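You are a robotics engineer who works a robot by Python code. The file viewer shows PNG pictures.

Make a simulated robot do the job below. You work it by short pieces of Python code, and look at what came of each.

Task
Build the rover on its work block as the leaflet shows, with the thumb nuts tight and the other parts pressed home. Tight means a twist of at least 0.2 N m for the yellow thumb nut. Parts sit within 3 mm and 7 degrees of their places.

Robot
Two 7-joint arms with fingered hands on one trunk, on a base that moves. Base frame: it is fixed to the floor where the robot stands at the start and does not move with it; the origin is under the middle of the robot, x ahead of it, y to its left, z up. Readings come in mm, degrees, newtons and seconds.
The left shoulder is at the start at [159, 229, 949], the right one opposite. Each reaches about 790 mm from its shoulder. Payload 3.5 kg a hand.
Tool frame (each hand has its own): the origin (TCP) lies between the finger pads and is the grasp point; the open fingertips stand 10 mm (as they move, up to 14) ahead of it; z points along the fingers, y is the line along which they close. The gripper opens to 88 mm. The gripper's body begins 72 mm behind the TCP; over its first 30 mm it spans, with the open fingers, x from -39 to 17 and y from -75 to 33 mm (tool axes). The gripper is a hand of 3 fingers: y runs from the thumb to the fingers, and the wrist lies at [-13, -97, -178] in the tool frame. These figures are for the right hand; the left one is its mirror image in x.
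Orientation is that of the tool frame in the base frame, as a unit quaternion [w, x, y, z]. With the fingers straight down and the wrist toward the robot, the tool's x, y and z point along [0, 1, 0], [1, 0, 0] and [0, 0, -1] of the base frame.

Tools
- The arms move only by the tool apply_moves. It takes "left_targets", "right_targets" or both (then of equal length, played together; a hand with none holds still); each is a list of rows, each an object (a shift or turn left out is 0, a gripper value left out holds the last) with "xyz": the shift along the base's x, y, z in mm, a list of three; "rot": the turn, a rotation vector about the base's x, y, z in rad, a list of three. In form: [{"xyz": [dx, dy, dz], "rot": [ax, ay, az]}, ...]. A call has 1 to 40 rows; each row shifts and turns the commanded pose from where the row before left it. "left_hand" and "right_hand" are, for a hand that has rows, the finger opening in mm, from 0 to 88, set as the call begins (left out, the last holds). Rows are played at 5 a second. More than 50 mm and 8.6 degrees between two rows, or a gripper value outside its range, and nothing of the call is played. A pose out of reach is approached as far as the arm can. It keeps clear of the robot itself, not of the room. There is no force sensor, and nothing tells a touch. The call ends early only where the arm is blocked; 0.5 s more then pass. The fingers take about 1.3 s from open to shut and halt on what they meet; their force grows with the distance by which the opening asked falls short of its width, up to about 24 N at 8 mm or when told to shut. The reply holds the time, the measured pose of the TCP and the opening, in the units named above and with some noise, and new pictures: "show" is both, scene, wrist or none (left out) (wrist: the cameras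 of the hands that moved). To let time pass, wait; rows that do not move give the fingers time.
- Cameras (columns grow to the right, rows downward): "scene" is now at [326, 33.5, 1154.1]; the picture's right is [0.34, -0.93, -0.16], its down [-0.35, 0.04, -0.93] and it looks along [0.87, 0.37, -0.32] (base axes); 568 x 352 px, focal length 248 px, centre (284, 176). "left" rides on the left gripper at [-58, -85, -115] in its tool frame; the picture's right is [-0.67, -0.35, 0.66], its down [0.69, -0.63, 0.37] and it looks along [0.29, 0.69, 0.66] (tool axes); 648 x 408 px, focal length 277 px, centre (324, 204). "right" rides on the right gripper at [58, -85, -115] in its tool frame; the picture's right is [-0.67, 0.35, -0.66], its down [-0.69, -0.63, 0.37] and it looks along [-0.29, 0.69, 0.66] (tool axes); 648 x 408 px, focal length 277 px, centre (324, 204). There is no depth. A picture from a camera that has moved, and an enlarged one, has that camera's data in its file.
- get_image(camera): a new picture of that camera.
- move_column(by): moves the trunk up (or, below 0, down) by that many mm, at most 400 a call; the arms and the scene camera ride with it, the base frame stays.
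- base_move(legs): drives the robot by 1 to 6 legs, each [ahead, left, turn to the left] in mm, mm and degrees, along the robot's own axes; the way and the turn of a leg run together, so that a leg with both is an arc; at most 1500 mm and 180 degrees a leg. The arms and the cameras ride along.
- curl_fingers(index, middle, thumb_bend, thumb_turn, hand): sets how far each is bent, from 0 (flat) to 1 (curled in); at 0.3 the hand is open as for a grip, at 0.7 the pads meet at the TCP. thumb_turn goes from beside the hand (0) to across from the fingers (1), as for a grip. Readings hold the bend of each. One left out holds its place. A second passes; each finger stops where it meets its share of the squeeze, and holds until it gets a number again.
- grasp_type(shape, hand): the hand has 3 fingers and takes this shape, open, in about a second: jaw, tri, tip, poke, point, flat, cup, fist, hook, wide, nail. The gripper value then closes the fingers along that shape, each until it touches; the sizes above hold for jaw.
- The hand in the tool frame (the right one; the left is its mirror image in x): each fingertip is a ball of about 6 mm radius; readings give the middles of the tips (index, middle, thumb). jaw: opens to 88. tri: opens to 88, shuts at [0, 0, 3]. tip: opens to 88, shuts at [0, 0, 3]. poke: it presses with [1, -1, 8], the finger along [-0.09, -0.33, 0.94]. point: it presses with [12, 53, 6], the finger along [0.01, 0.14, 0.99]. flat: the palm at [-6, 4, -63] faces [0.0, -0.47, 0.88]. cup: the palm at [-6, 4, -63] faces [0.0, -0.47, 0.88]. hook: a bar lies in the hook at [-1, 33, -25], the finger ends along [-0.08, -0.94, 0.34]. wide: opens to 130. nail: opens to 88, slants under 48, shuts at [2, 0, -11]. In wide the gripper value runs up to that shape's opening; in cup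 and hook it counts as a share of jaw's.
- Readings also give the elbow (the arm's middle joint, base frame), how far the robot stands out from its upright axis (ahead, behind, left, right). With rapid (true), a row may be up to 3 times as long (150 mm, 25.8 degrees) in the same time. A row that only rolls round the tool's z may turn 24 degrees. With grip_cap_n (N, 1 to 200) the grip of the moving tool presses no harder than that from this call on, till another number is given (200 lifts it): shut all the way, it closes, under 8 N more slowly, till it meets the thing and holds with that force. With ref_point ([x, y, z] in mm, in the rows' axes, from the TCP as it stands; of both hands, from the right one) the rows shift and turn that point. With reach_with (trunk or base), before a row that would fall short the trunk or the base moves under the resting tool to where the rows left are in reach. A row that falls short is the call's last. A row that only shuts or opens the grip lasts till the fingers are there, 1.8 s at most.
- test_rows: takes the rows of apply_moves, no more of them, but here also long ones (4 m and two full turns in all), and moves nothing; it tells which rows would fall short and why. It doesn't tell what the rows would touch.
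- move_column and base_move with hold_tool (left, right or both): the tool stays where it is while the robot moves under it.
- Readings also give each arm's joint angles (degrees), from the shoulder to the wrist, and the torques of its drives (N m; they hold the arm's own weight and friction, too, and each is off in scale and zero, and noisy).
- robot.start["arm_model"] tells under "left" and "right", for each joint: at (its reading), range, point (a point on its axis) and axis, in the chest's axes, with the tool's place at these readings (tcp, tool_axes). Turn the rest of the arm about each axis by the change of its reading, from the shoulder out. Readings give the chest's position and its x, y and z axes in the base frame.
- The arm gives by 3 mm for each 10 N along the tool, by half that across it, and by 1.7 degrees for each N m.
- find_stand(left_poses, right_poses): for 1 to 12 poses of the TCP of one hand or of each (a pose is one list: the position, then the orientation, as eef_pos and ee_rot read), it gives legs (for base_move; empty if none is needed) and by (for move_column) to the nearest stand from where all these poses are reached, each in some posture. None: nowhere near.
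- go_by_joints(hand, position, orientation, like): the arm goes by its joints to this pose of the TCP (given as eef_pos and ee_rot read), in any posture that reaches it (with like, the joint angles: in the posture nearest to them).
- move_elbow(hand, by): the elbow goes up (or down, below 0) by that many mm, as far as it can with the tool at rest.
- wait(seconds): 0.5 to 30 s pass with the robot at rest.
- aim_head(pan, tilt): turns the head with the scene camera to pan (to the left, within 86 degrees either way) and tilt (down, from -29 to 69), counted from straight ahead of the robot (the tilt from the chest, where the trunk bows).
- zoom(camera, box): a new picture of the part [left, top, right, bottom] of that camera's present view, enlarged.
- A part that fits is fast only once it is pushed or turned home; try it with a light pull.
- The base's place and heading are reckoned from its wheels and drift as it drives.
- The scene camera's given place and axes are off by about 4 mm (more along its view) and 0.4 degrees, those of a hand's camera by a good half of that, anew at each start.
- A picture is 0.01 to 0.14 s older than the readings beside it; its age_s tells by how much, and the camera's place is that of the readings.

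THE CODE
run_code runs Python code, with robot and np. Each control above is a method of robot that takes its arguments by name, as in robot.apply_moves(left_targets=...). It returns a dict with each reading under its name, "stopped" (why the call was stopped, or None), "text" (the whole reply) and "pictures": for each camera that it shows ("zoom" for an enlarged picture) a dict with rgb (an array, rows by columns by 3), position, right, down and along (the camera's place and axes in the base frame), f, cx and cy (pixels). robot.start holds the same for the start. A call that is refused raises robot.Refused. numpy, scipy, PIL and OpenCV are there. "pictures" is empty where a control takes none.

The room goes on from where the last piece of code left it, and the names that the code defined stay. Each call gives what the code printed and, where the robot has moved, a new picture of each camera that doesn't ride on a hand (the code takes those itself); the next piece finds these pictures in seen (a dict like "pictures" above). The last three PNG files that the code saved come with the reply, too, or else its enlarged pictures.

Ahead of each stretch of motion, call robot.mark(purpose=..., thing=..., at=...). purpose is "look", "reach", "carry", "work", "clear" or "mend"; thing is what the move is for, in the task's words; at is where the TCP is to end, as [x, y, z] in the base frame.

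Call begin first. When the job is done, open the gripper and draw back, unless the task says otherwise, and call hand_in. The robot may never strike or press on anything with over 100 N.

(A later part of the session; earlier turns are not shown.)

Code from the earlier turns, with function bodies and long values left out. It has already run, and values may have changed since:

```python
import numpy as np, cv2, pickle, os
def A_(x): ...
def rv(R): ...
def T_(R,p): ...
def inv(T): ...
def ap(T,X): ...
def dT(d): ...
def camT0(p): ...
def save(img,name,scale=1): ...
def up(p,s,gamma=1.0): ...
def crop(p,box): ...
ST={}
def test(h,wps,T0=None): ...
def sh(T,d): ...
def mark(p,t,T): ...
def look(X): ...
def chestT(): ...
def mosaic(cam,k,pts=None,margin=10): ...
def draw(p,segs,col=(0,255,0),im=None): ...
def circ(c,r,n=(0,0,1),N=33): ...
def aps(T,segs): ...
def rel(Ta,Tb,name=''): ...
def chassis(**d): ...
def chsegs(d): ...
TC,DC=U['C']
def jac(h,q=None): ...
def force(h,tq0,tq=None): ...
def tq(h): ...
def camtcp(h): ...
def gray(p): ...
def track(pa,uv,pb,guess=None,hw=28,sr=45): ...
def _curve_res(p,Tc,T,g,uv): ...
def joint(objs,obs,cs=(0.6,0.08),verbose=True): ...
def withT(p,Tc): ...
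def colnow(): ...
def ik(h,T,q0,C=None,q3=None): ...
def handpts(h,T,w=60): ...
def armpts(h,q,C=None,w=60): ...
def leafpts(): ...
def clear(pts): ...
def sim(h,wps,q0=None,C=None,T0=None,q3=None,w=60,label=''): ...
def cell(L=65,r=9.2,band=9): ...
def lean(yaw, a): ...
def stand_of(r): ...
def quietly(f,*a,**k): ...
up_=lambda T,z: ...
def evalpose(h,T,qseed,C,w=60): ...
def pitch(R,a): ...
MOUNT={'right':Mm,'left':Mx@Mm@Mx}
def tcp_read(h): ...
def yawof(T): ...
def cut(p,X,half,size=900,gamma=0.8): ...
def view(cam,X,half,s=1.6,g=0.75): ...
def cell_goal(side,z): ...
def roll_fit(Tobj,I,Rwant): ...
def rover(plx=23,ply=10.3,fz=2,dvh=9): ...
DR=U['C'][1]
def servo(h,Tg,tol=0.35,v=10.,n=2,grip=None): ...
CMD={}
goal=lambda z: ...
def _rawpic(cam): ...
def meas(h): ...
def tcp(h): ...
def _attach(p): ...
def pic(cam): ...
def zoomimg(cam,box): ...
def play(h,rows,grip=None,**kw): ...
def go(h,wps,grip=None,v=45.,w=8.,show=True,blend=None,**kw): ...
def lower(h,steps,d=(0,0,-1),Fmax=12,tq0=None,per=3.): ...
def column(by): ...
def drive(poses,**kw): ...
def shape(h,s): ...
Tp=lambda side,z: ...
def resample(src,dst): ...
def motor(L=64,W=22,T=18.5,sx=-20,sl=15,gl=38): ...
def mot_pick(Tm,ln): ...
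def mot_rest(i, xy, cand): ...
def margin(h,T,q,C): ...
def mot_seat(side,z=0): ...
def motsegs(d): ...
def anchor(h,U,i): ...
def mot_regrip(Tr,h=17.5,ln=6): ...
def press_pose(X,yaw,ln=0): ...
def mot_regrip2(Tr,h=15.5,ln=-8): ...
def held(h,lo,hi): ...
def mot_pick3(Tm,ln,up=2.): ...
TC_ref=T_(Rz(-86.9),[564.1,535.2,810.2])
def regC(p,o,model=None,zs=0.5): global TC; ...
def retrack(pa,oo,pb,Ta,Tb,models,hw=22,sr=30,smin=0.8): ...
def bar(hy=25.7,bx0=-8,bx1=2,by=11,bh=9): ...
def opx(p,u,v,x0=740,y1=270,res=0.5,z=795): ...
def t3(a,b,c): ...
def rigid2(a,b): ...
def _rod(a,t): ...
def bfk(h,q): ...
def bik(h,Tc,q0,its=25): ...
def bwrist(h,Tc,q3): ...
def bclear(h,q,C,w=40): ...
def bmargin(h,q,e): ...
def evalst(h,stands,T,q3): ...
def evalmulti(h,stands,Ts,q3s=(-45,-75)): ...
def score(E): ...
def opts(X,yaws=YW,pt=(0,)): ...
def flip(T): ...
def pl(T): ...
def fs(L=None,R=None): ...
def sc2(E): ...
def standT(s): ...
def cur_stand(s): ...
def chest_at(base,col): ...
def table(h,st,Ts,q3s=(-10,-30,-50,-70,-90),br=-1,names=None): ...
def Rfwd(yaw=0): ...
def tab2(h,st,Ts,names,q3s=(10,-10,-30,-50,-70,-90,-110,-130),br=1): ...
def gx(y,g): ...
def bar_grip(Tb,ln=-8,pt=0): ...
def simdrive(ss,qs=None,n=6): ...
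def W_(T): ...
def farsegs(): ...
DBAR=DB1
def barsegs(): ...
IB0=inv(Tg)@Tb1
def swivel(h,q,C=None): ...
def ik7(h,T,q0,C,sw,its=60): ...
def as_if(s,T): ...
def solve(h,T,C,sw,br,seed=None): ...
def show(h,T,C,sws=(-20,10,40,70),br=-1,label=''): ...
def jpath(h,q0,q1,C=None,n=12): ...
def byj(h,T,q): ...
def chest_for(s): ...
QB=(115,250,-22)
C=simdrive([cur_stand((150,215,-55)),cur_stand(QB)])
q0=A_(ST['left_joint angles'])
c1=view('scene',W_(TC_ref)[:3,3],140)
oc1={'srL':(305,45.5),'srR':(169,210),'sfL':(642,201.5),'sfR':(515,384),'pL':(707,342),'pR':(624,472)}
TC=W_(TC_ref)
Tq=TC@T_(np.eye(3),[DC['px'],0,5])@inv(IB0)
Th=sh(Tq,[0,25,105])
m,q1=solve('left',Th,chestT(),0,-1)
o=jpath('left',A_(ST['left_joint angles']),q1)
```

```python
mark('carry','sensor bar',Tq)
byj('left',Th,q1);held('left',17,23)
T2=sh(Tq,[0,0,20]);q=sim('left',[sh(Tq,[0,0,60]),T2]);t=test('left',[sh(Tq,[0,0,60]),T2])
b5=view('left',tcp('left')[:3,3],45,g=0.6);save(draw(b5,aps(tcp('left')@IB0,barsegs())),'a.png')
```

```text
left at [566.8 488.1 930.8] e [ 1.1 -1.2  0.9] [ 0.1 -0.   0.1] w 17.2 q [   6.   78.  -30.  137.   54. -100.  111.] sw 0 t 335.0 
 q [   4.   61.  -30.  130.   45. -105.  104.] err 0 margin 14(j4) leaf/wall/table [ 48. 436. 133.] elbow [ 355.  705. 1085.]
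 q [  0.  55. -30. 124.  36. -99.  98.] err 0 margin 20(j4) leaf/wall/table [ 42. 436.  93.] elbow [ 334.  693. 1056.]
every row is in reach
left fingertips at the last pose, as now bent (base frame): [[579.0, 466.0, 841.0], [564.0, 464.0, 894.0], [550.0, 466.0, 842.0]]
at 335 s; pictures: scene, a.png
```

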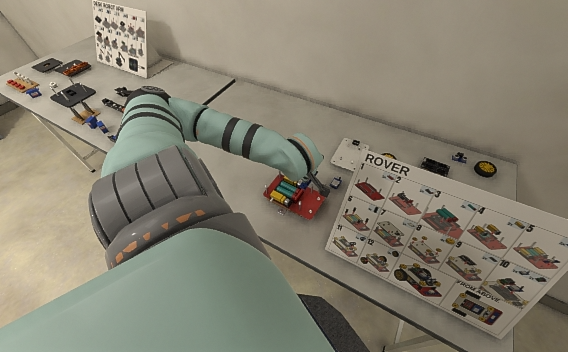

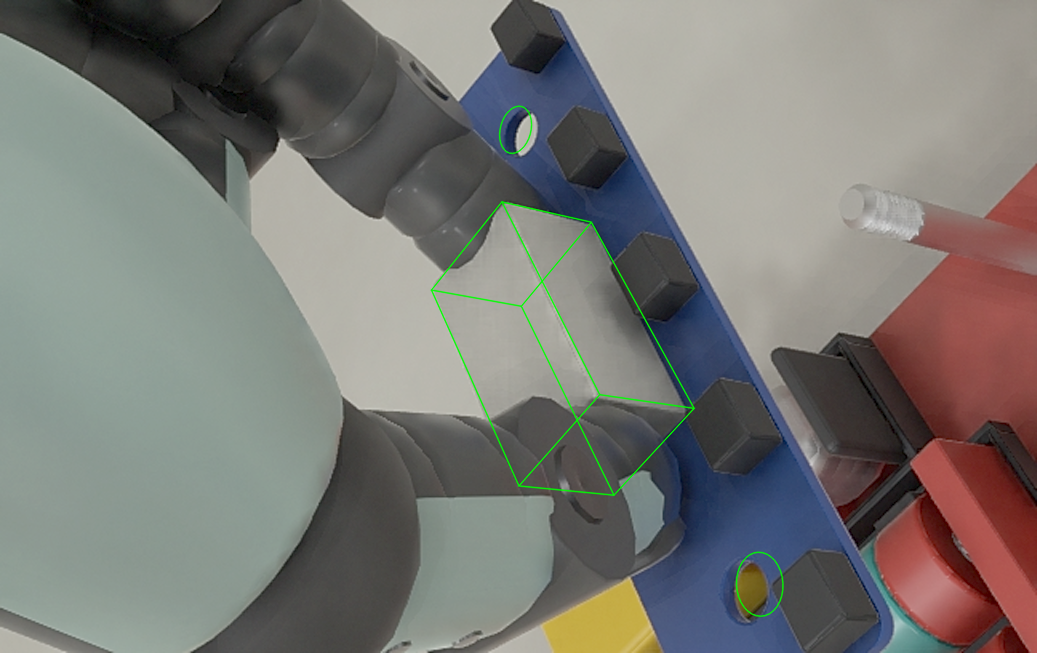

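```python
go('left',[sh(Tq,[0,0,60]),T2],v=25);held('left',14,23);print(ST['left_fingertips'])
Xp=ap(TC,[DC['px'],0,12])
b6=view('left',ap(TC,[DC['px'],0,18]),62,g=0.65);s6=view('scene',Xp,70,g=0.65)
segs=aps(tcp('left')@IB0,barsegs())+aps(TC,[circ([DC['px'],k*DC['py'],DC['ph']],1.5) for k in (1,-1)])
save(b6,'a.png');save(s6,'b.png');save(draw(up(pic('left'),2,0.7),segs+aps(TC,chsegs(DC))),'c.png')
```

```text
left at [565.1 464.6 844.3] e [-1.6  1.1 -1.8] [0.  0.2 0.2] w 17.2 q [  6.  64. -40. 126.  37. -97. 108.] elb [ 365.  707. 1092.] t 336.6
[[0.1, 14.7, 3.3], [6.2, -0.6, -49.1], [1.3, -15.3, 2.2]]
at 337 s; pictures: scene, a.png, b.png, c.png
```

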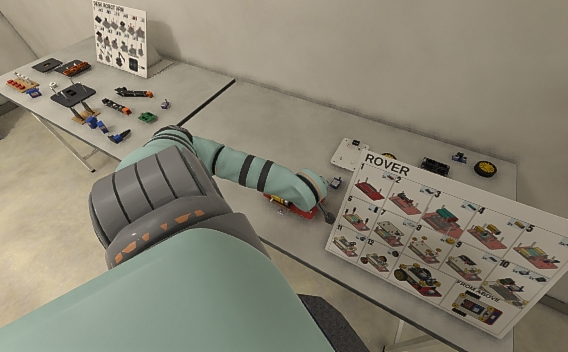

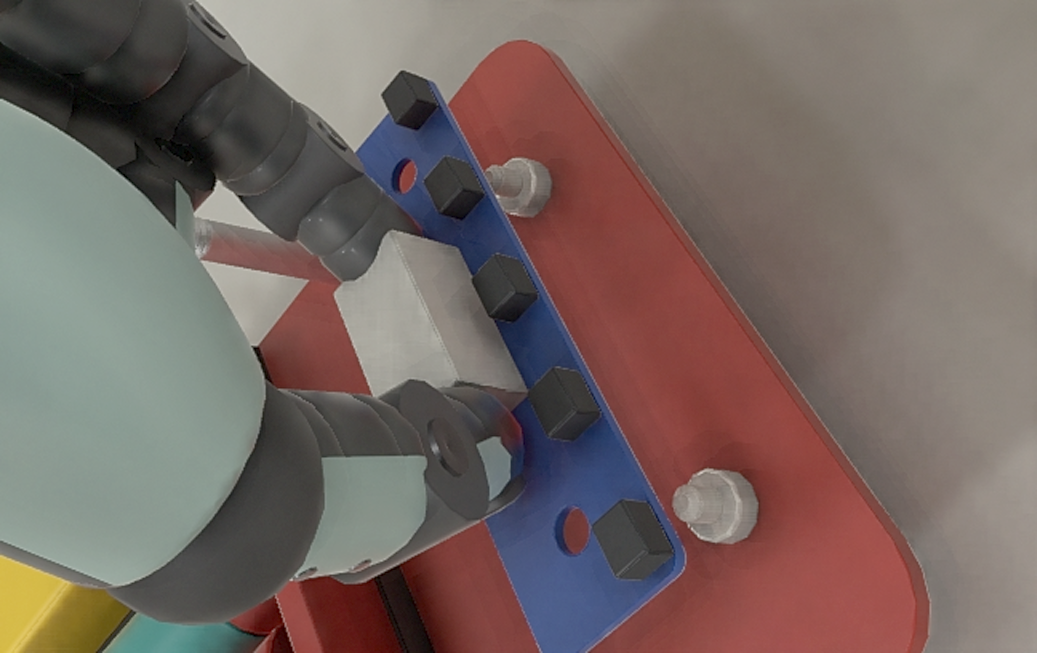

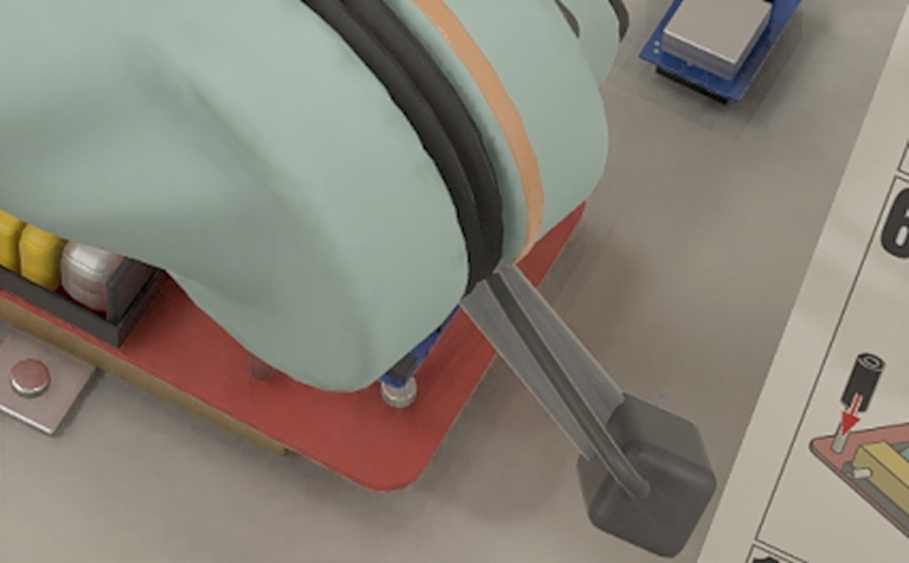

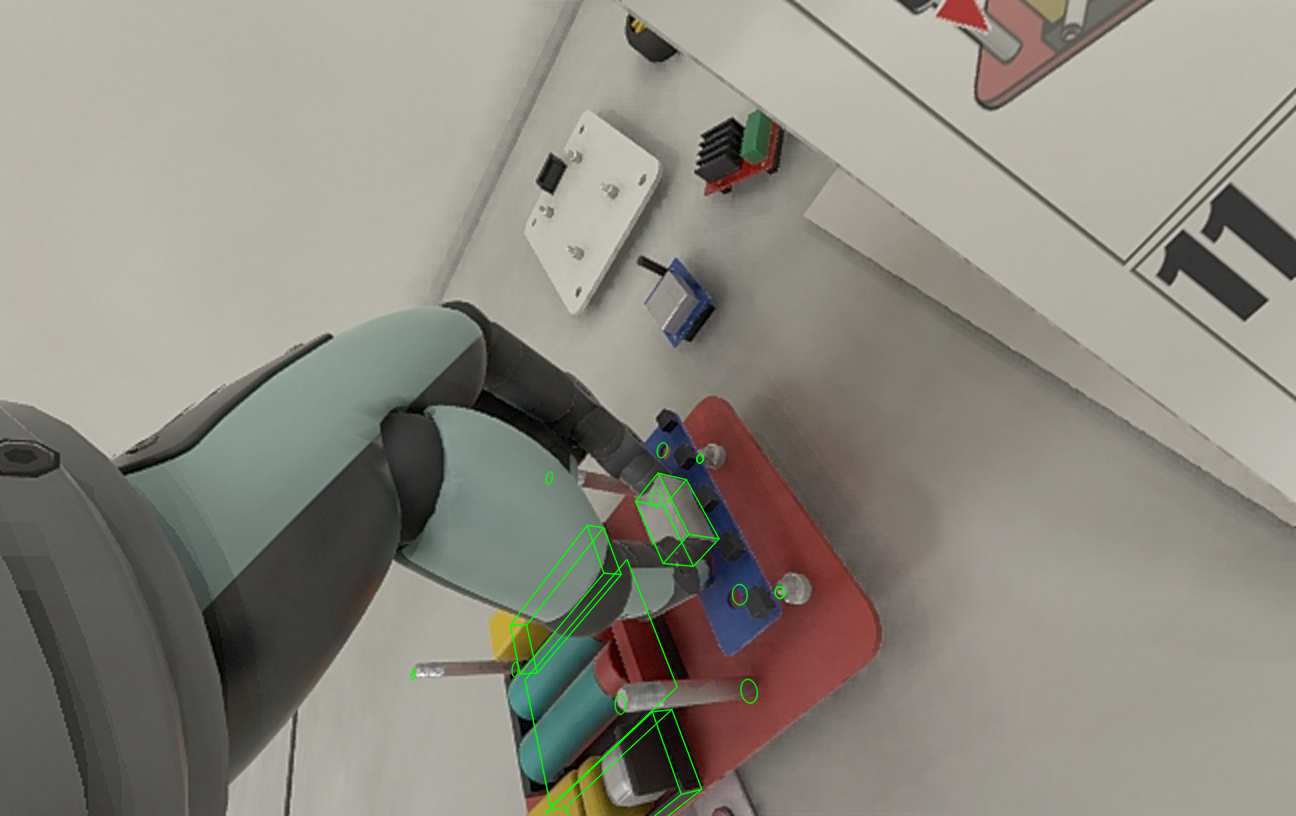

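```python
def tiles(ims,cols=2):
    h=max(i.shape[0] for i in ims);w=max(i.shape[1] for i in ims);rows=(len(ims)+cols-1)//cols;o=np.zeros((h*rows,w*cols,3),'uint8')
    for k,i in enumerate(ims): o[k//cols*h:k//cols*h+i.shape[0],k%cols*w:k%cols*w+i.shape[1]]=i
    return o
L6=mosaic('left',5,[ap(TC,[105,45,0]),ap(TC,[105,-55,0]),ap(TC,[-60,-40,50]),ap(TC,[60,-40,50]),ap(TC,[90,36,30])],margin=5)
b7=crop(up(L6,1,0.65),[1500,950,2250,1700]);b7=up(b7,1.6);save(b7,'a.png')
b8=crop(up(L6,1,0.65),[950,1480,2050,2040]);b8=up(b8,1.4);save(b8,'b.png')
```

```text
at 337 s; pictures: a.png, b.png
```

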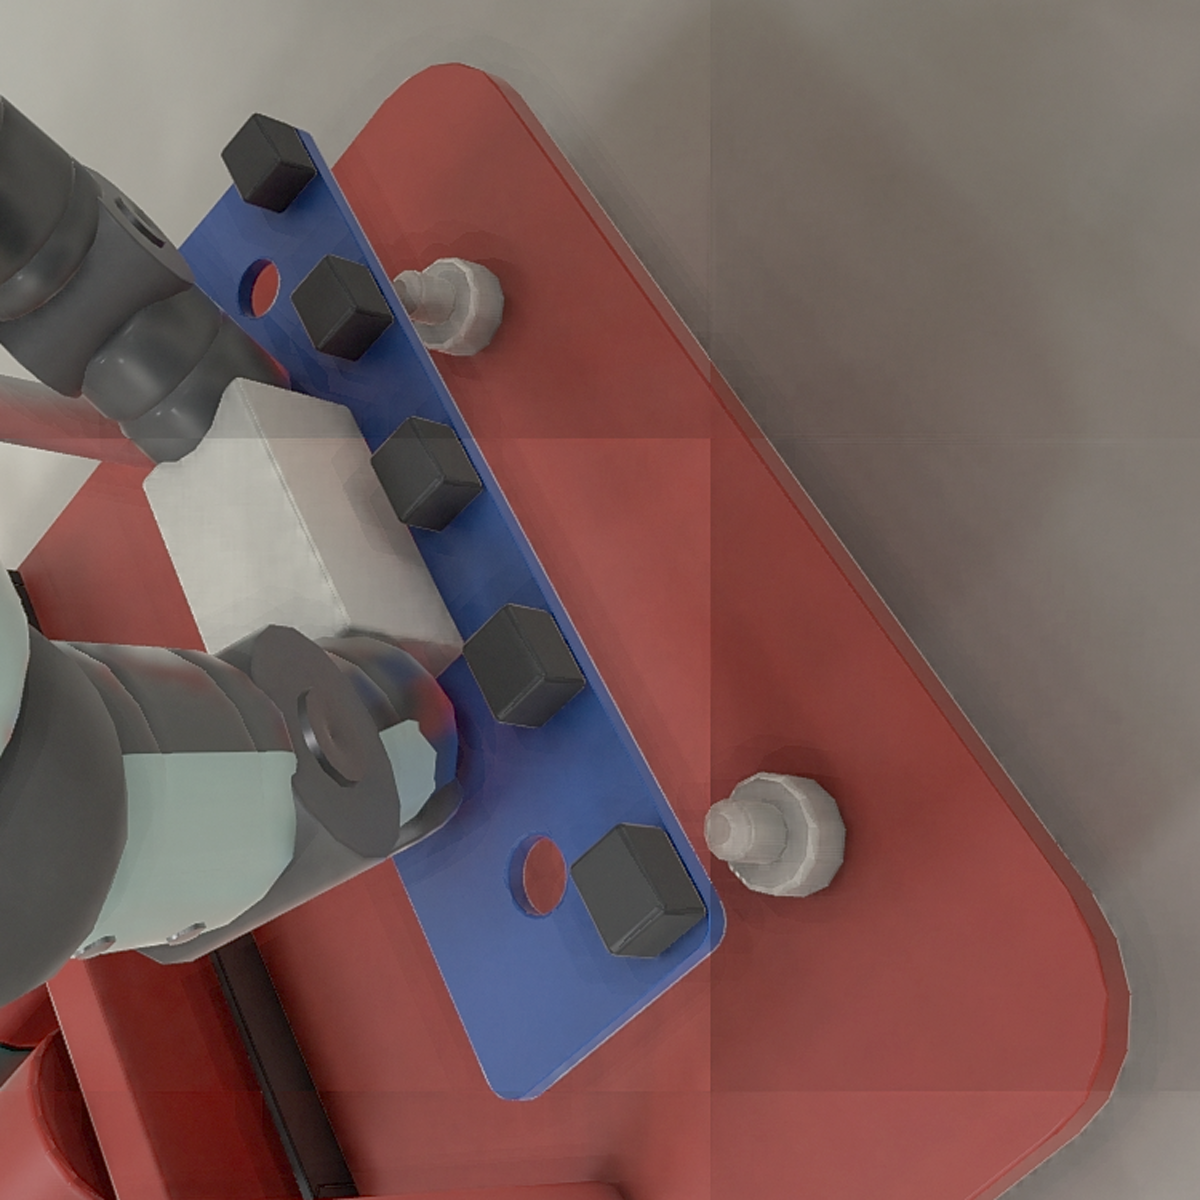

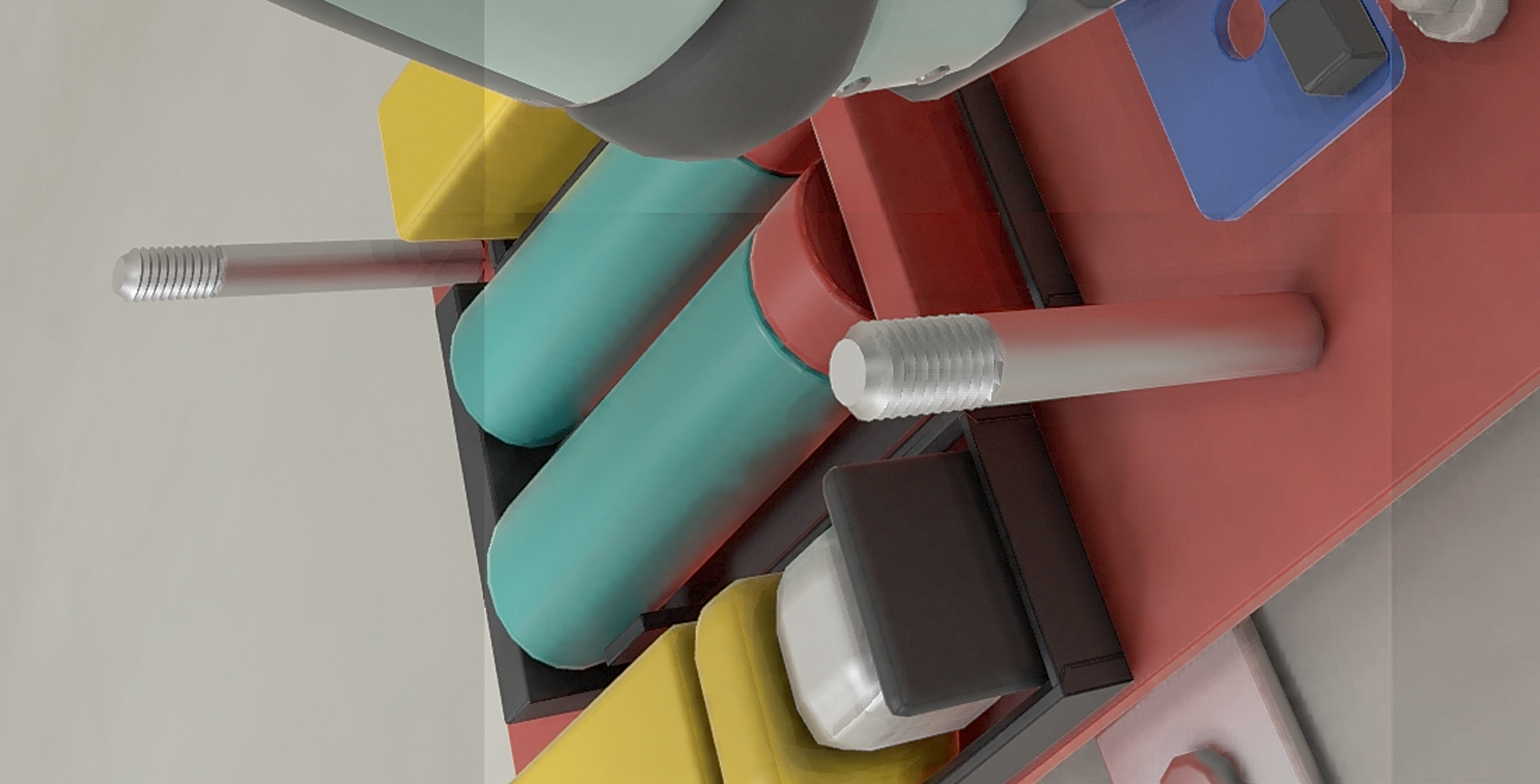

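```python
def rov2(py=26.2,px=88.8,ph=7.8,ch=3.0):
    M=rover(**DR)
    for s,k in (('L',1),('R',-1)): M['p'+s]=[px,k*py,ph];M['c'+s]=[px,k*py,ch]
    return M
ob7={'hL':(258.5,289),'hR':(538,876),'wfL':(238,378),'wrL':(143,483),'wfLb':(349,407),'wfRb':(463,645),'wfR':(347,626)}
oc7={'pR':(717,831),'pL':(399,292),'cR':(775,834),'cL':(456,306)}
oc8={'sfR':(847,372),'srR':(120,275),'bfR':(1303,333),'mfoR':(1062,697),'mfobR':(1132,680)}
U=joint({'B':dict(m=bar(**DBAR),T=tcp('left')@IB0,prior=[1.5,1,1.5,3,6,3]),'C':dict(m=rov2,T=TC,dims=dict(py=26.3,px=88.8,ph=7.8,ch=3.),dsig=0.6,prior=[3,3,2,.2,.2,.7])},[(b7,{'B':ob7,'C':oc7}),(b8,{'C':oc8})],cs=(.1,.1))
TBn,TCn,DP=U['B'][0],U['C'][0],U['C'][1];IB=inv(tcp('left'))@TBn;rel(IB0,IB,'in hand')
Tseat=TCn@T_(np.eye(3),[DP['px'],0,DP['ch']+1.6]);rel(Tseat,TBn,'bar vs seat');M=bar(**DBAR);print([ap(inv(Tseat)@TBn,M[k]) for k in ('hL','hR')])
print([ap(inv(IB),t_).round(1) for t_ in ST['left_fingertips']])
save(draw(b7,aps(TBn,barsegs())+aps(TCn,[circ(rov2(**DP)[k],r_) for k,r_ in (('pL',1.2),('pR',1.2),('cL',4),('cR',4))])),'a.png')
```

```text
B [564.47 463.32 833.09] [ -1.89   1.44 -89.43] sd [0.44 0.44 0.53 0.36 0.59 0.31] 
C [562.07 544.91 813.48] [  0.01   0.64 -89.15] sd [0.79 0.42 0.73 0.15 0.25 0.25] {'py': 25.05, 'px': 86.83, 'ph': 9.03, 'ch': 2.79}
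 rms 23.76 [('l1.srR', 95.04), ('l1.mfoR', 0.77), ('l1.mfobR', 0.51)] cam dev [0.]
in hand offset [-1.08  0.13 -0.81] rot [-1.75  1.45 -1.6 ]
bar vs seat offset [-5.43  1.19 16.12] rot [-1.89  0.81 -0.26]
[array([-5.31, 27.51, 15.25]), array([ -5.54, -25.13,  16.99])]
[array([-2.6, 15.1,  8.4]), array([-0.4, -1.8, 60.6]), array([ -2.8, -15. ,   8.7])]
at 337 s; pictures: a.png
```

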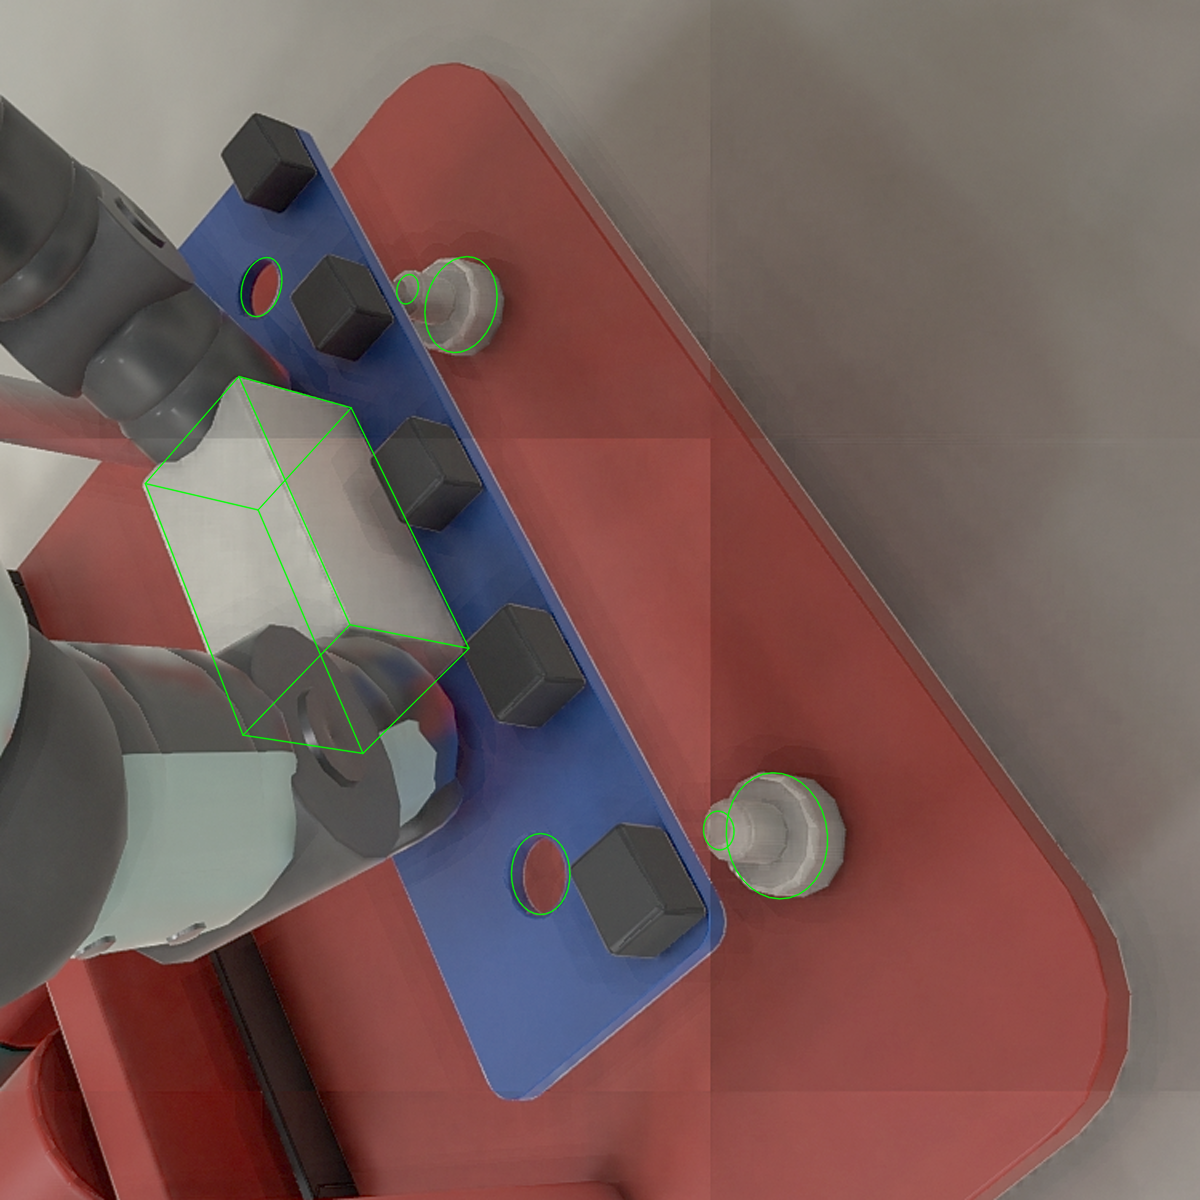

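```python
oc8['srL']=oc8.pop('srR')
U=joint({'B':dict(m=bar(**DBAR),T=tcp('left')@IB0,prior=[1.5,1,1.5,3,6,3]),'C':dict(m=rov2,T=TC,dims=dict(py=26.3,px=88.8,ph=7.8,ch=3.),dsig=0.6,prior=[3,3,2,.2,.2,.7])},[(b7,{'B':ob7,'C':oc7}),(b8,{'C':oc8})],cs=(.1,.1))
TBn,TCn,DP=U['B'][0],U['C'][0],U['C'][1];IB=inv(tcp('left'))@TBn;rel(IB0,IB,'in hand')
Tseat=TCn@T_(np.eye(3),[DP['px'],0,DP['ch']+1.6]);rel(Tseat,TBn,'bar vs seat');M=bar(**DBAR);print([ap(inv(Tseat)@TBn,M[k]) for k in ('hL','hR')])
save(draw(b7,aps(TBn,barsegs())+aps(TCn,[circ(rov2(**DP)[k],r_) for k,r_ in (('pL',1.2),('pR',1.2),('cL',4),('cR',4))])),'a.png')
save(draw(b8,aps(TCn,chsegs(DC))),'b.png')
```

```text
B [564.59 463.45 833.3 ] [ -1.84   1.52 -89.44] sd [0.43 0.44 0.52 0.36 0.58 0.3 ] 
C [562.05 548.17 810.3 ] [ -0.3   -0.02 -88.06] sd [0.41 0.39 0.4  0.14 0.12 0.13] {'py': 25.76, 'px': 88.55, 'ph': 9.26, 'ch': 2.84}
 rms 0.13 [('l0.wfRb', 0.29), ('l0.cL', 0.22), ('l1.mfobR', 0.17)] cam dev [0.]
in hand offset [-1.2   0.26 -0.6 ] rot [-1.7   1.53 -1.61]
bar vs seat offset [-3.78 -0.45 18.53] rot [-1.52  1.56 -1.35]
[array([-3.17, 25.87, 17.83]), array([ -4.39, -26.77,  19.24])]
at 337 s; pictures: a.png, b.png
```

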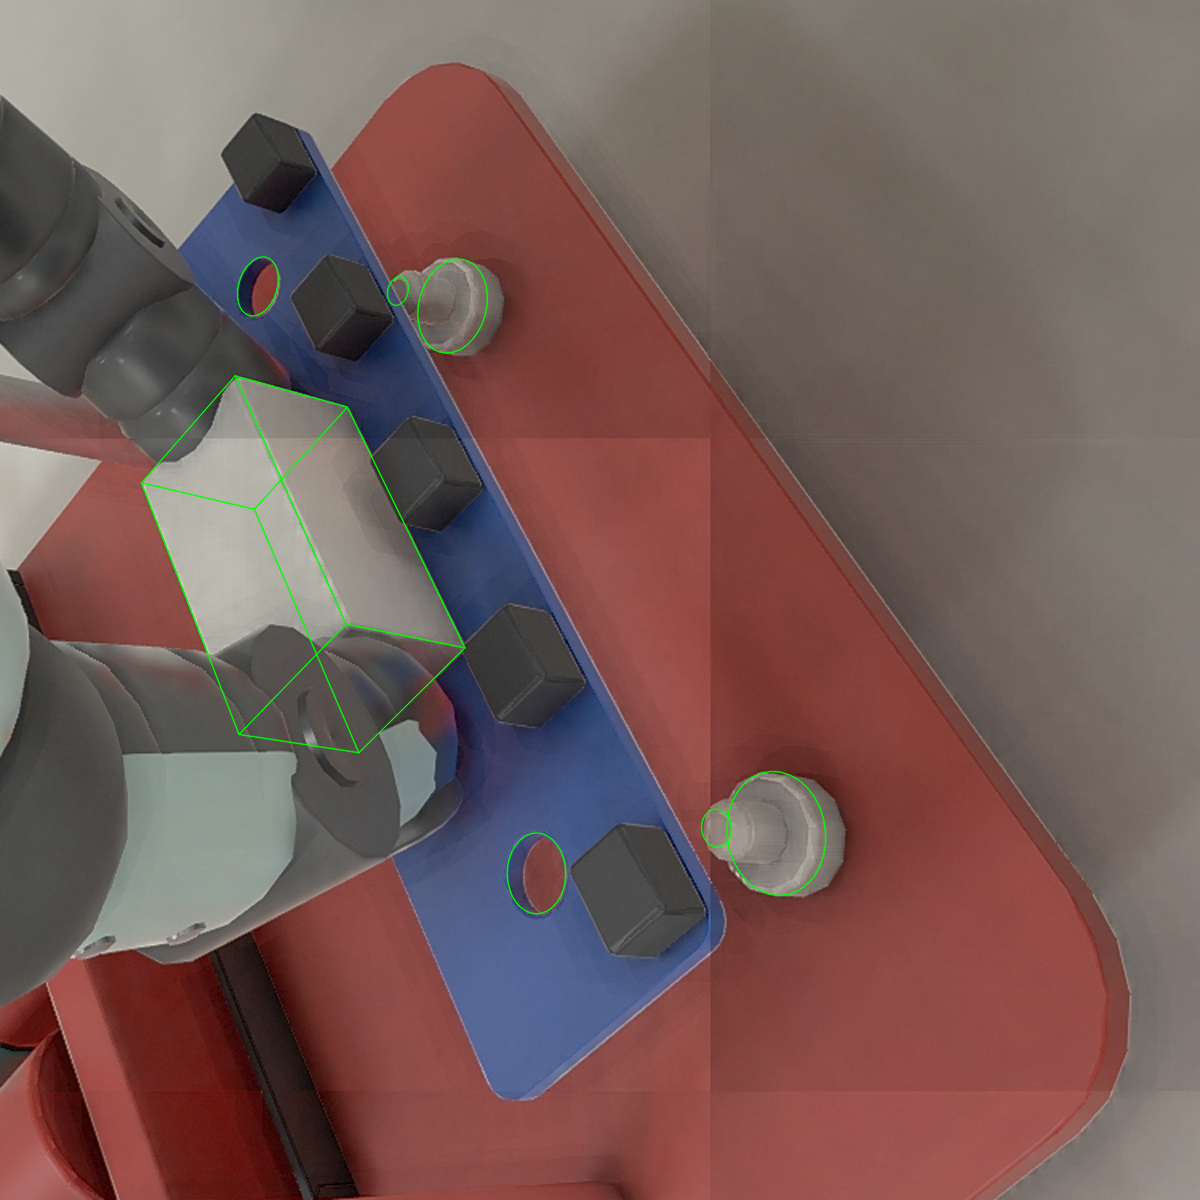

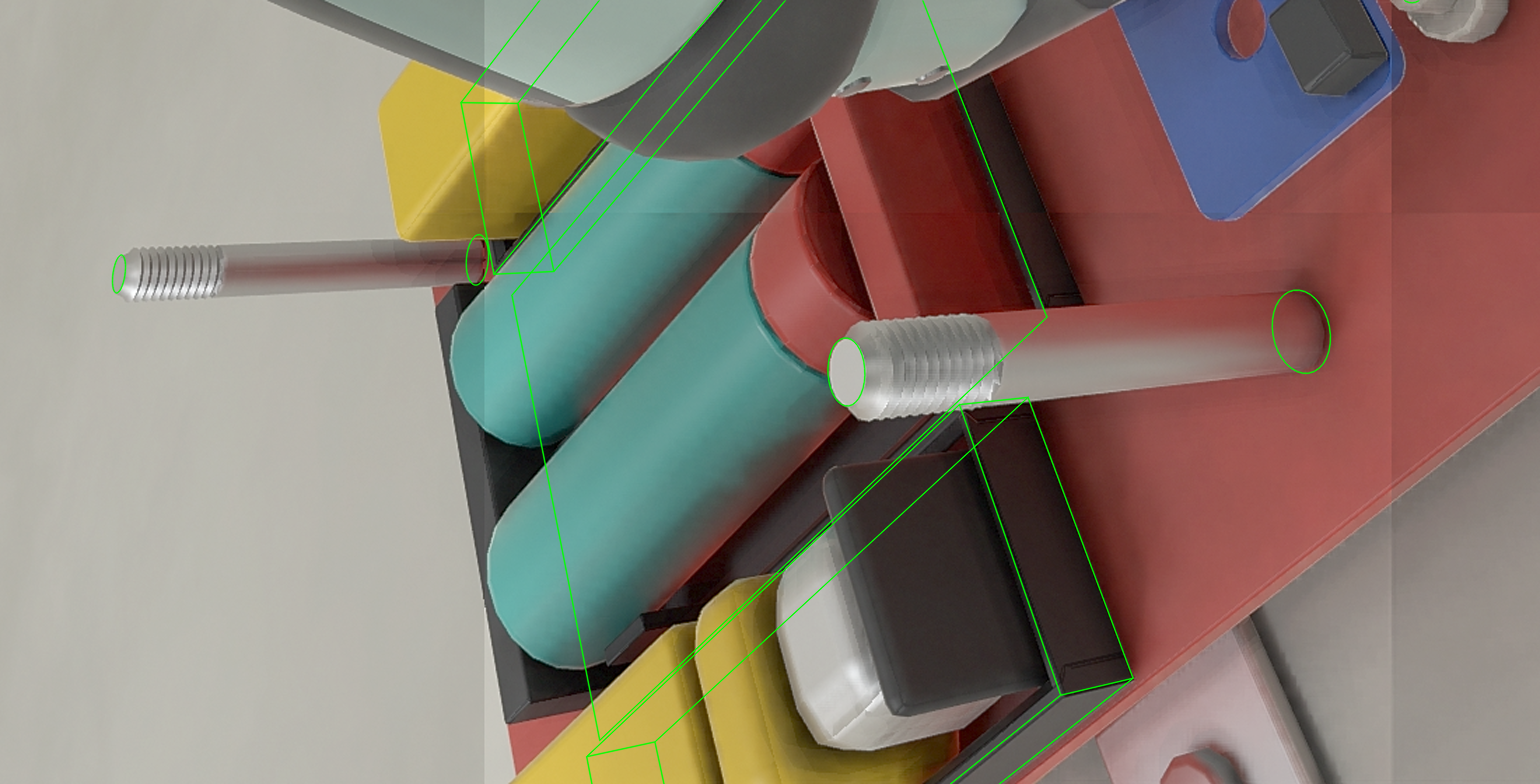

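```python
TC=TCn
Tn=Tseat@T_(np.eye(3),[0,0,9.5])@inv(IB);Tprev=tcp('left')
go('left',[Tn],v=6,w=2);held('left',14,23)
L7=mosaic('left',5,[ap(TC,[105,45,0]),ap(TC,[105,-55,0]),ap(TC,[-60,-40,50]),ap(TC,[60,-40,50]),ap(TC,[90,36,30])],margin=5)
b9=up(crop(up(L7,1,0.65),[1500,950,2250,1700]),1.6);save(b9,'a.png')
b10=up(crop(up(L7,1,0.65),[850,1480,1950,2040]),1.4);save(draw(b10,aps(TC,chsegs(DC))),'b.png')
save(draw(b9,aps(tcp('left')@IB,barsegs())+aps(TC,[circ(rov2(**DP)[k],r_) for k,r_ in (('pL',1.2),('pR',1.2),('cL',4),('cR',4))])),'c.png')
```

```text
left at [565.3 461.2 835.2] e [-0.6  1.  -0.3] [-0.1 -0.1 -0.5] w 17.2 q [  5.  62. -41. 124.  33. -94. 110.] elb [ 360.  699. 1085.] t 337.4
at 337 s; pictures: scene, a.png, b.png, c.png
```

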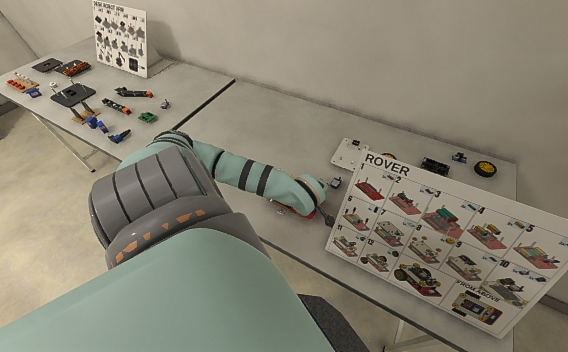

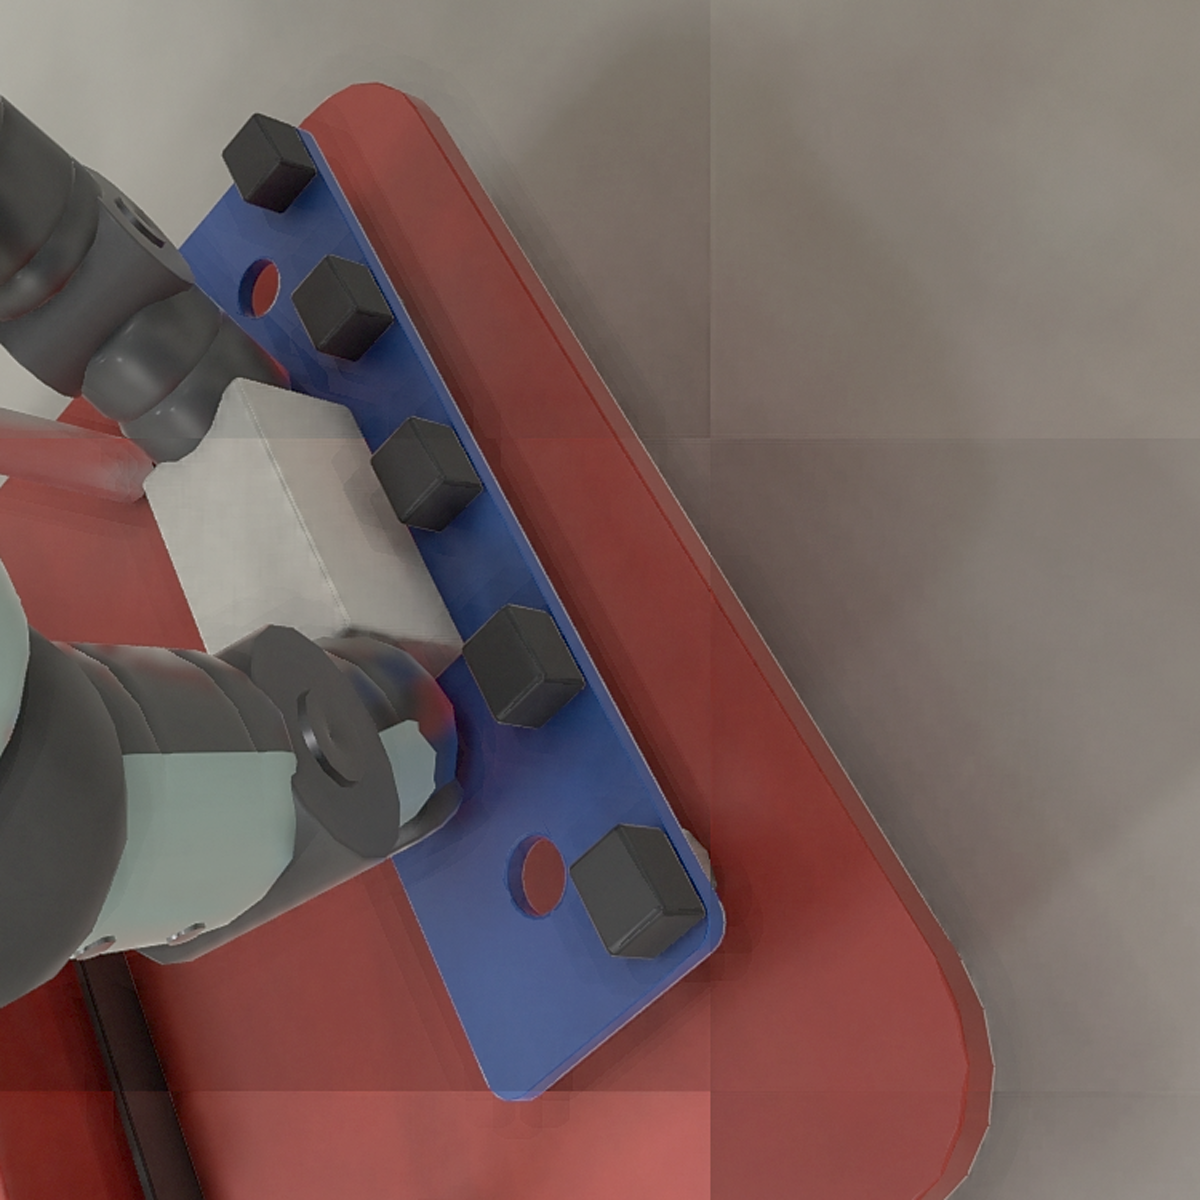

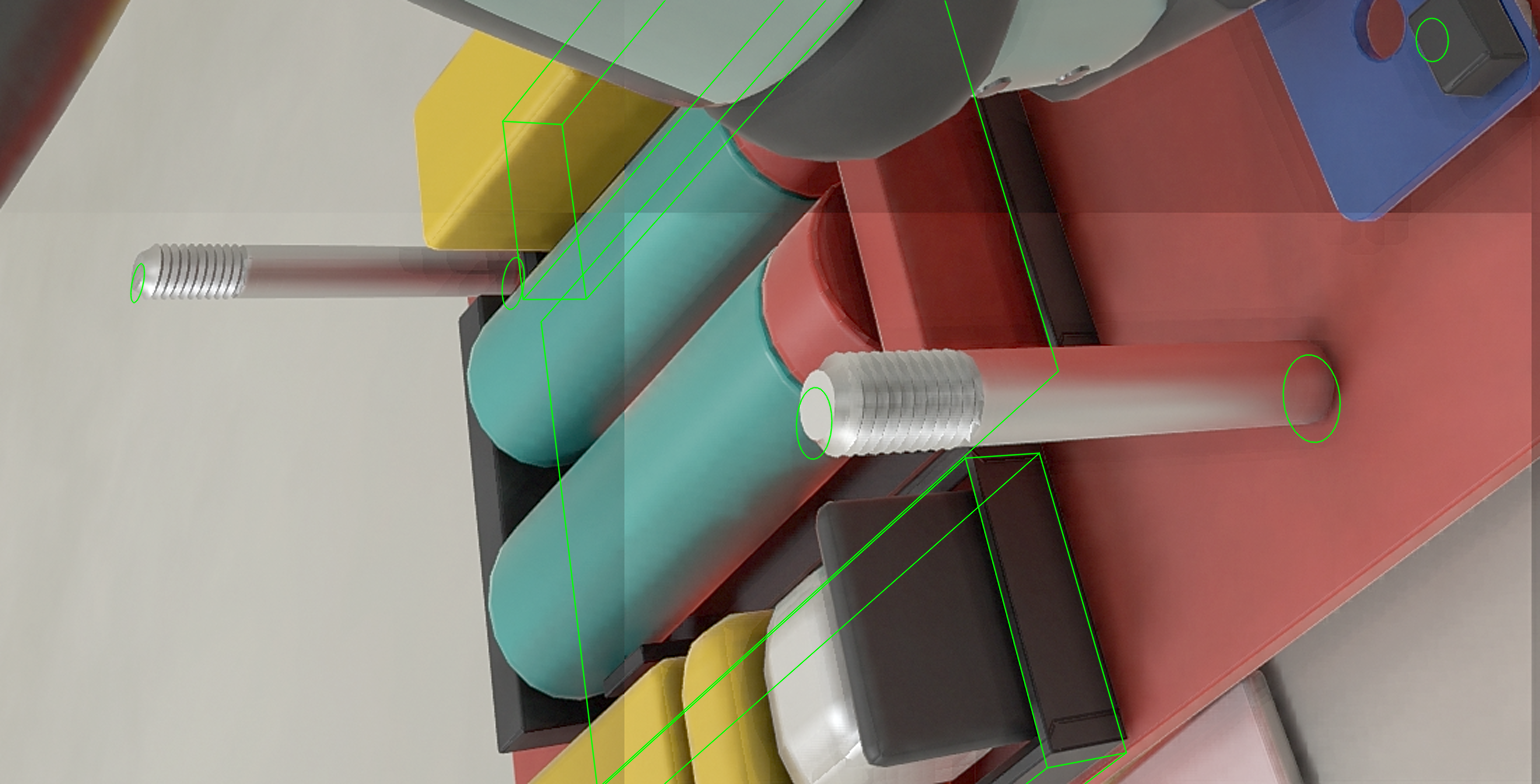

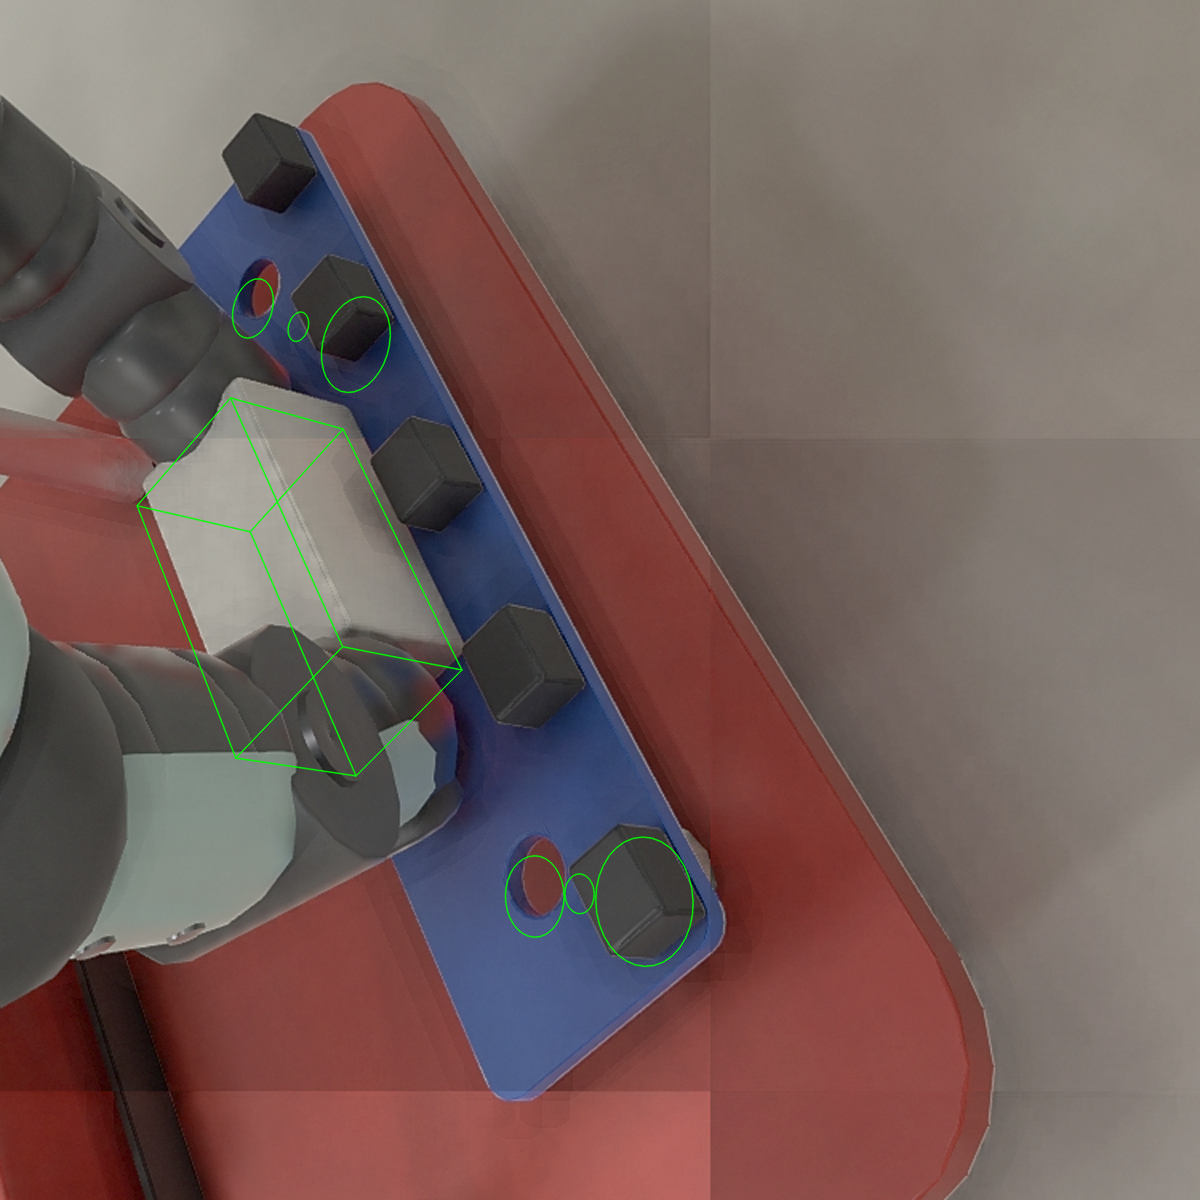

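```python
src='''
def _attach(p):
    h=p['cam']
    if h in CMD:
        Tc=CMD[h]@MOUNT[h];T0=camT0(p)
        if np.linalg.norm(Tc[:3,3]-T0[:3,3])<4.5 and np.degrees(np.linalg.norm(rv(Tc[:3,:3]@T0[:3,:3].T)))<1.3: p['W']=Tc@inv(T0)
        else: print('camera off its commanded pose',(T0[:3,3]-Tc[:3,3]).round(1),np.degrees(rv(T0[:3,:3]@Tc[:3,:3].T)).round(1))
    return p
def tiles(ims,cols=2):
    h=max(i.shape[0] for i in ims);w=max(i.shape[1] for i in ims);rows=(len(ims)+cols-1)//cols;o=np.zeros((h*rows,w*cols,3),'uint8')
    for k,i in enumerate(ims): o[k//cols*h:k//cols*h+i.shape[0],k%cols*w:k%cols*w+i.shape[1]]=i
    return o
'''
open('lib16.py','a').write(src);exec(src)
_attach(b9);_attach(b10)
ob9=dict(ob7);ob9['hR']=(537,876.5)
oc10={'sfR':(817,405),'srL':(140,272),'bfR':(1310,383),'mfoR':(1053,752),'mfobR':(1124,738)}
U=joint({'B':dict(m=bar(**DBAR),T=tcp('left')@IB,prior=[1.5,1,1.5,3,6,3]),'C':dict(m=rov2(**DP),T=TC,prior=[.6,.6,.6,.3,.3,.3])},[(b9,{'B':ob9}),(b10,{'C':oc10})],cs=(.05,.05))
TBn,TCn=U['B'][0],U['C'][0];rel(IB,inv(tcp('left'))@TBn,'in hand');rel(TC,TCn,'chassis');IB=inv(tcp('left'))@TBn
Tseat=TCn@T_(np.eye(3),[DP['px'],0,DP['ch']+1.6]);rel(Tseat,TBn,'bar vs seat');M=bar(**DBAR);print([ap(inv(Tseat)@TBn,M[k]) for k in ('hL','hR')])
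save(draw(b9,aps(TBn,barsegs())+aps(TCn,[circ(rov2(**DP)[k],r_) for k,r_ in (('pL',1.2),('pR',1.2),('cL',4),('cR',4))])),'a.png')
```

```text
B [565.42 459.66 824.08] [ -0.25   0.09 -88.27] sd [0.36 0.41 0.48 0.35 0.58 0.28] 
C [561.38 548.64 810.39] [ -0.34   0.11 -87.63] sd [0.35 0.24 0.26 0.12 0.12 0.09] 
 rms 0.2 [('l1.mfoR', 0.49), ('l0.wfRb', 0.31), ('l1.mfobR', 0.26)] cam dev [0.]
in hand offset [ 0.03  0.3  -0.18] rot [ 0.06  0.11 -0.21]
chassis offset [-0.49 -0.65  0.09] rot [-0.04  0.13  0.43]
bar vs seat offset [0.5  0.27 9.43] rot [ 0.1  -0.02 -0.64]
[array([ 0.8 , 26.61,  9.47]), array([  0.2 , -26.06,   9.38])]
at 337 s; pictures: a.png
```

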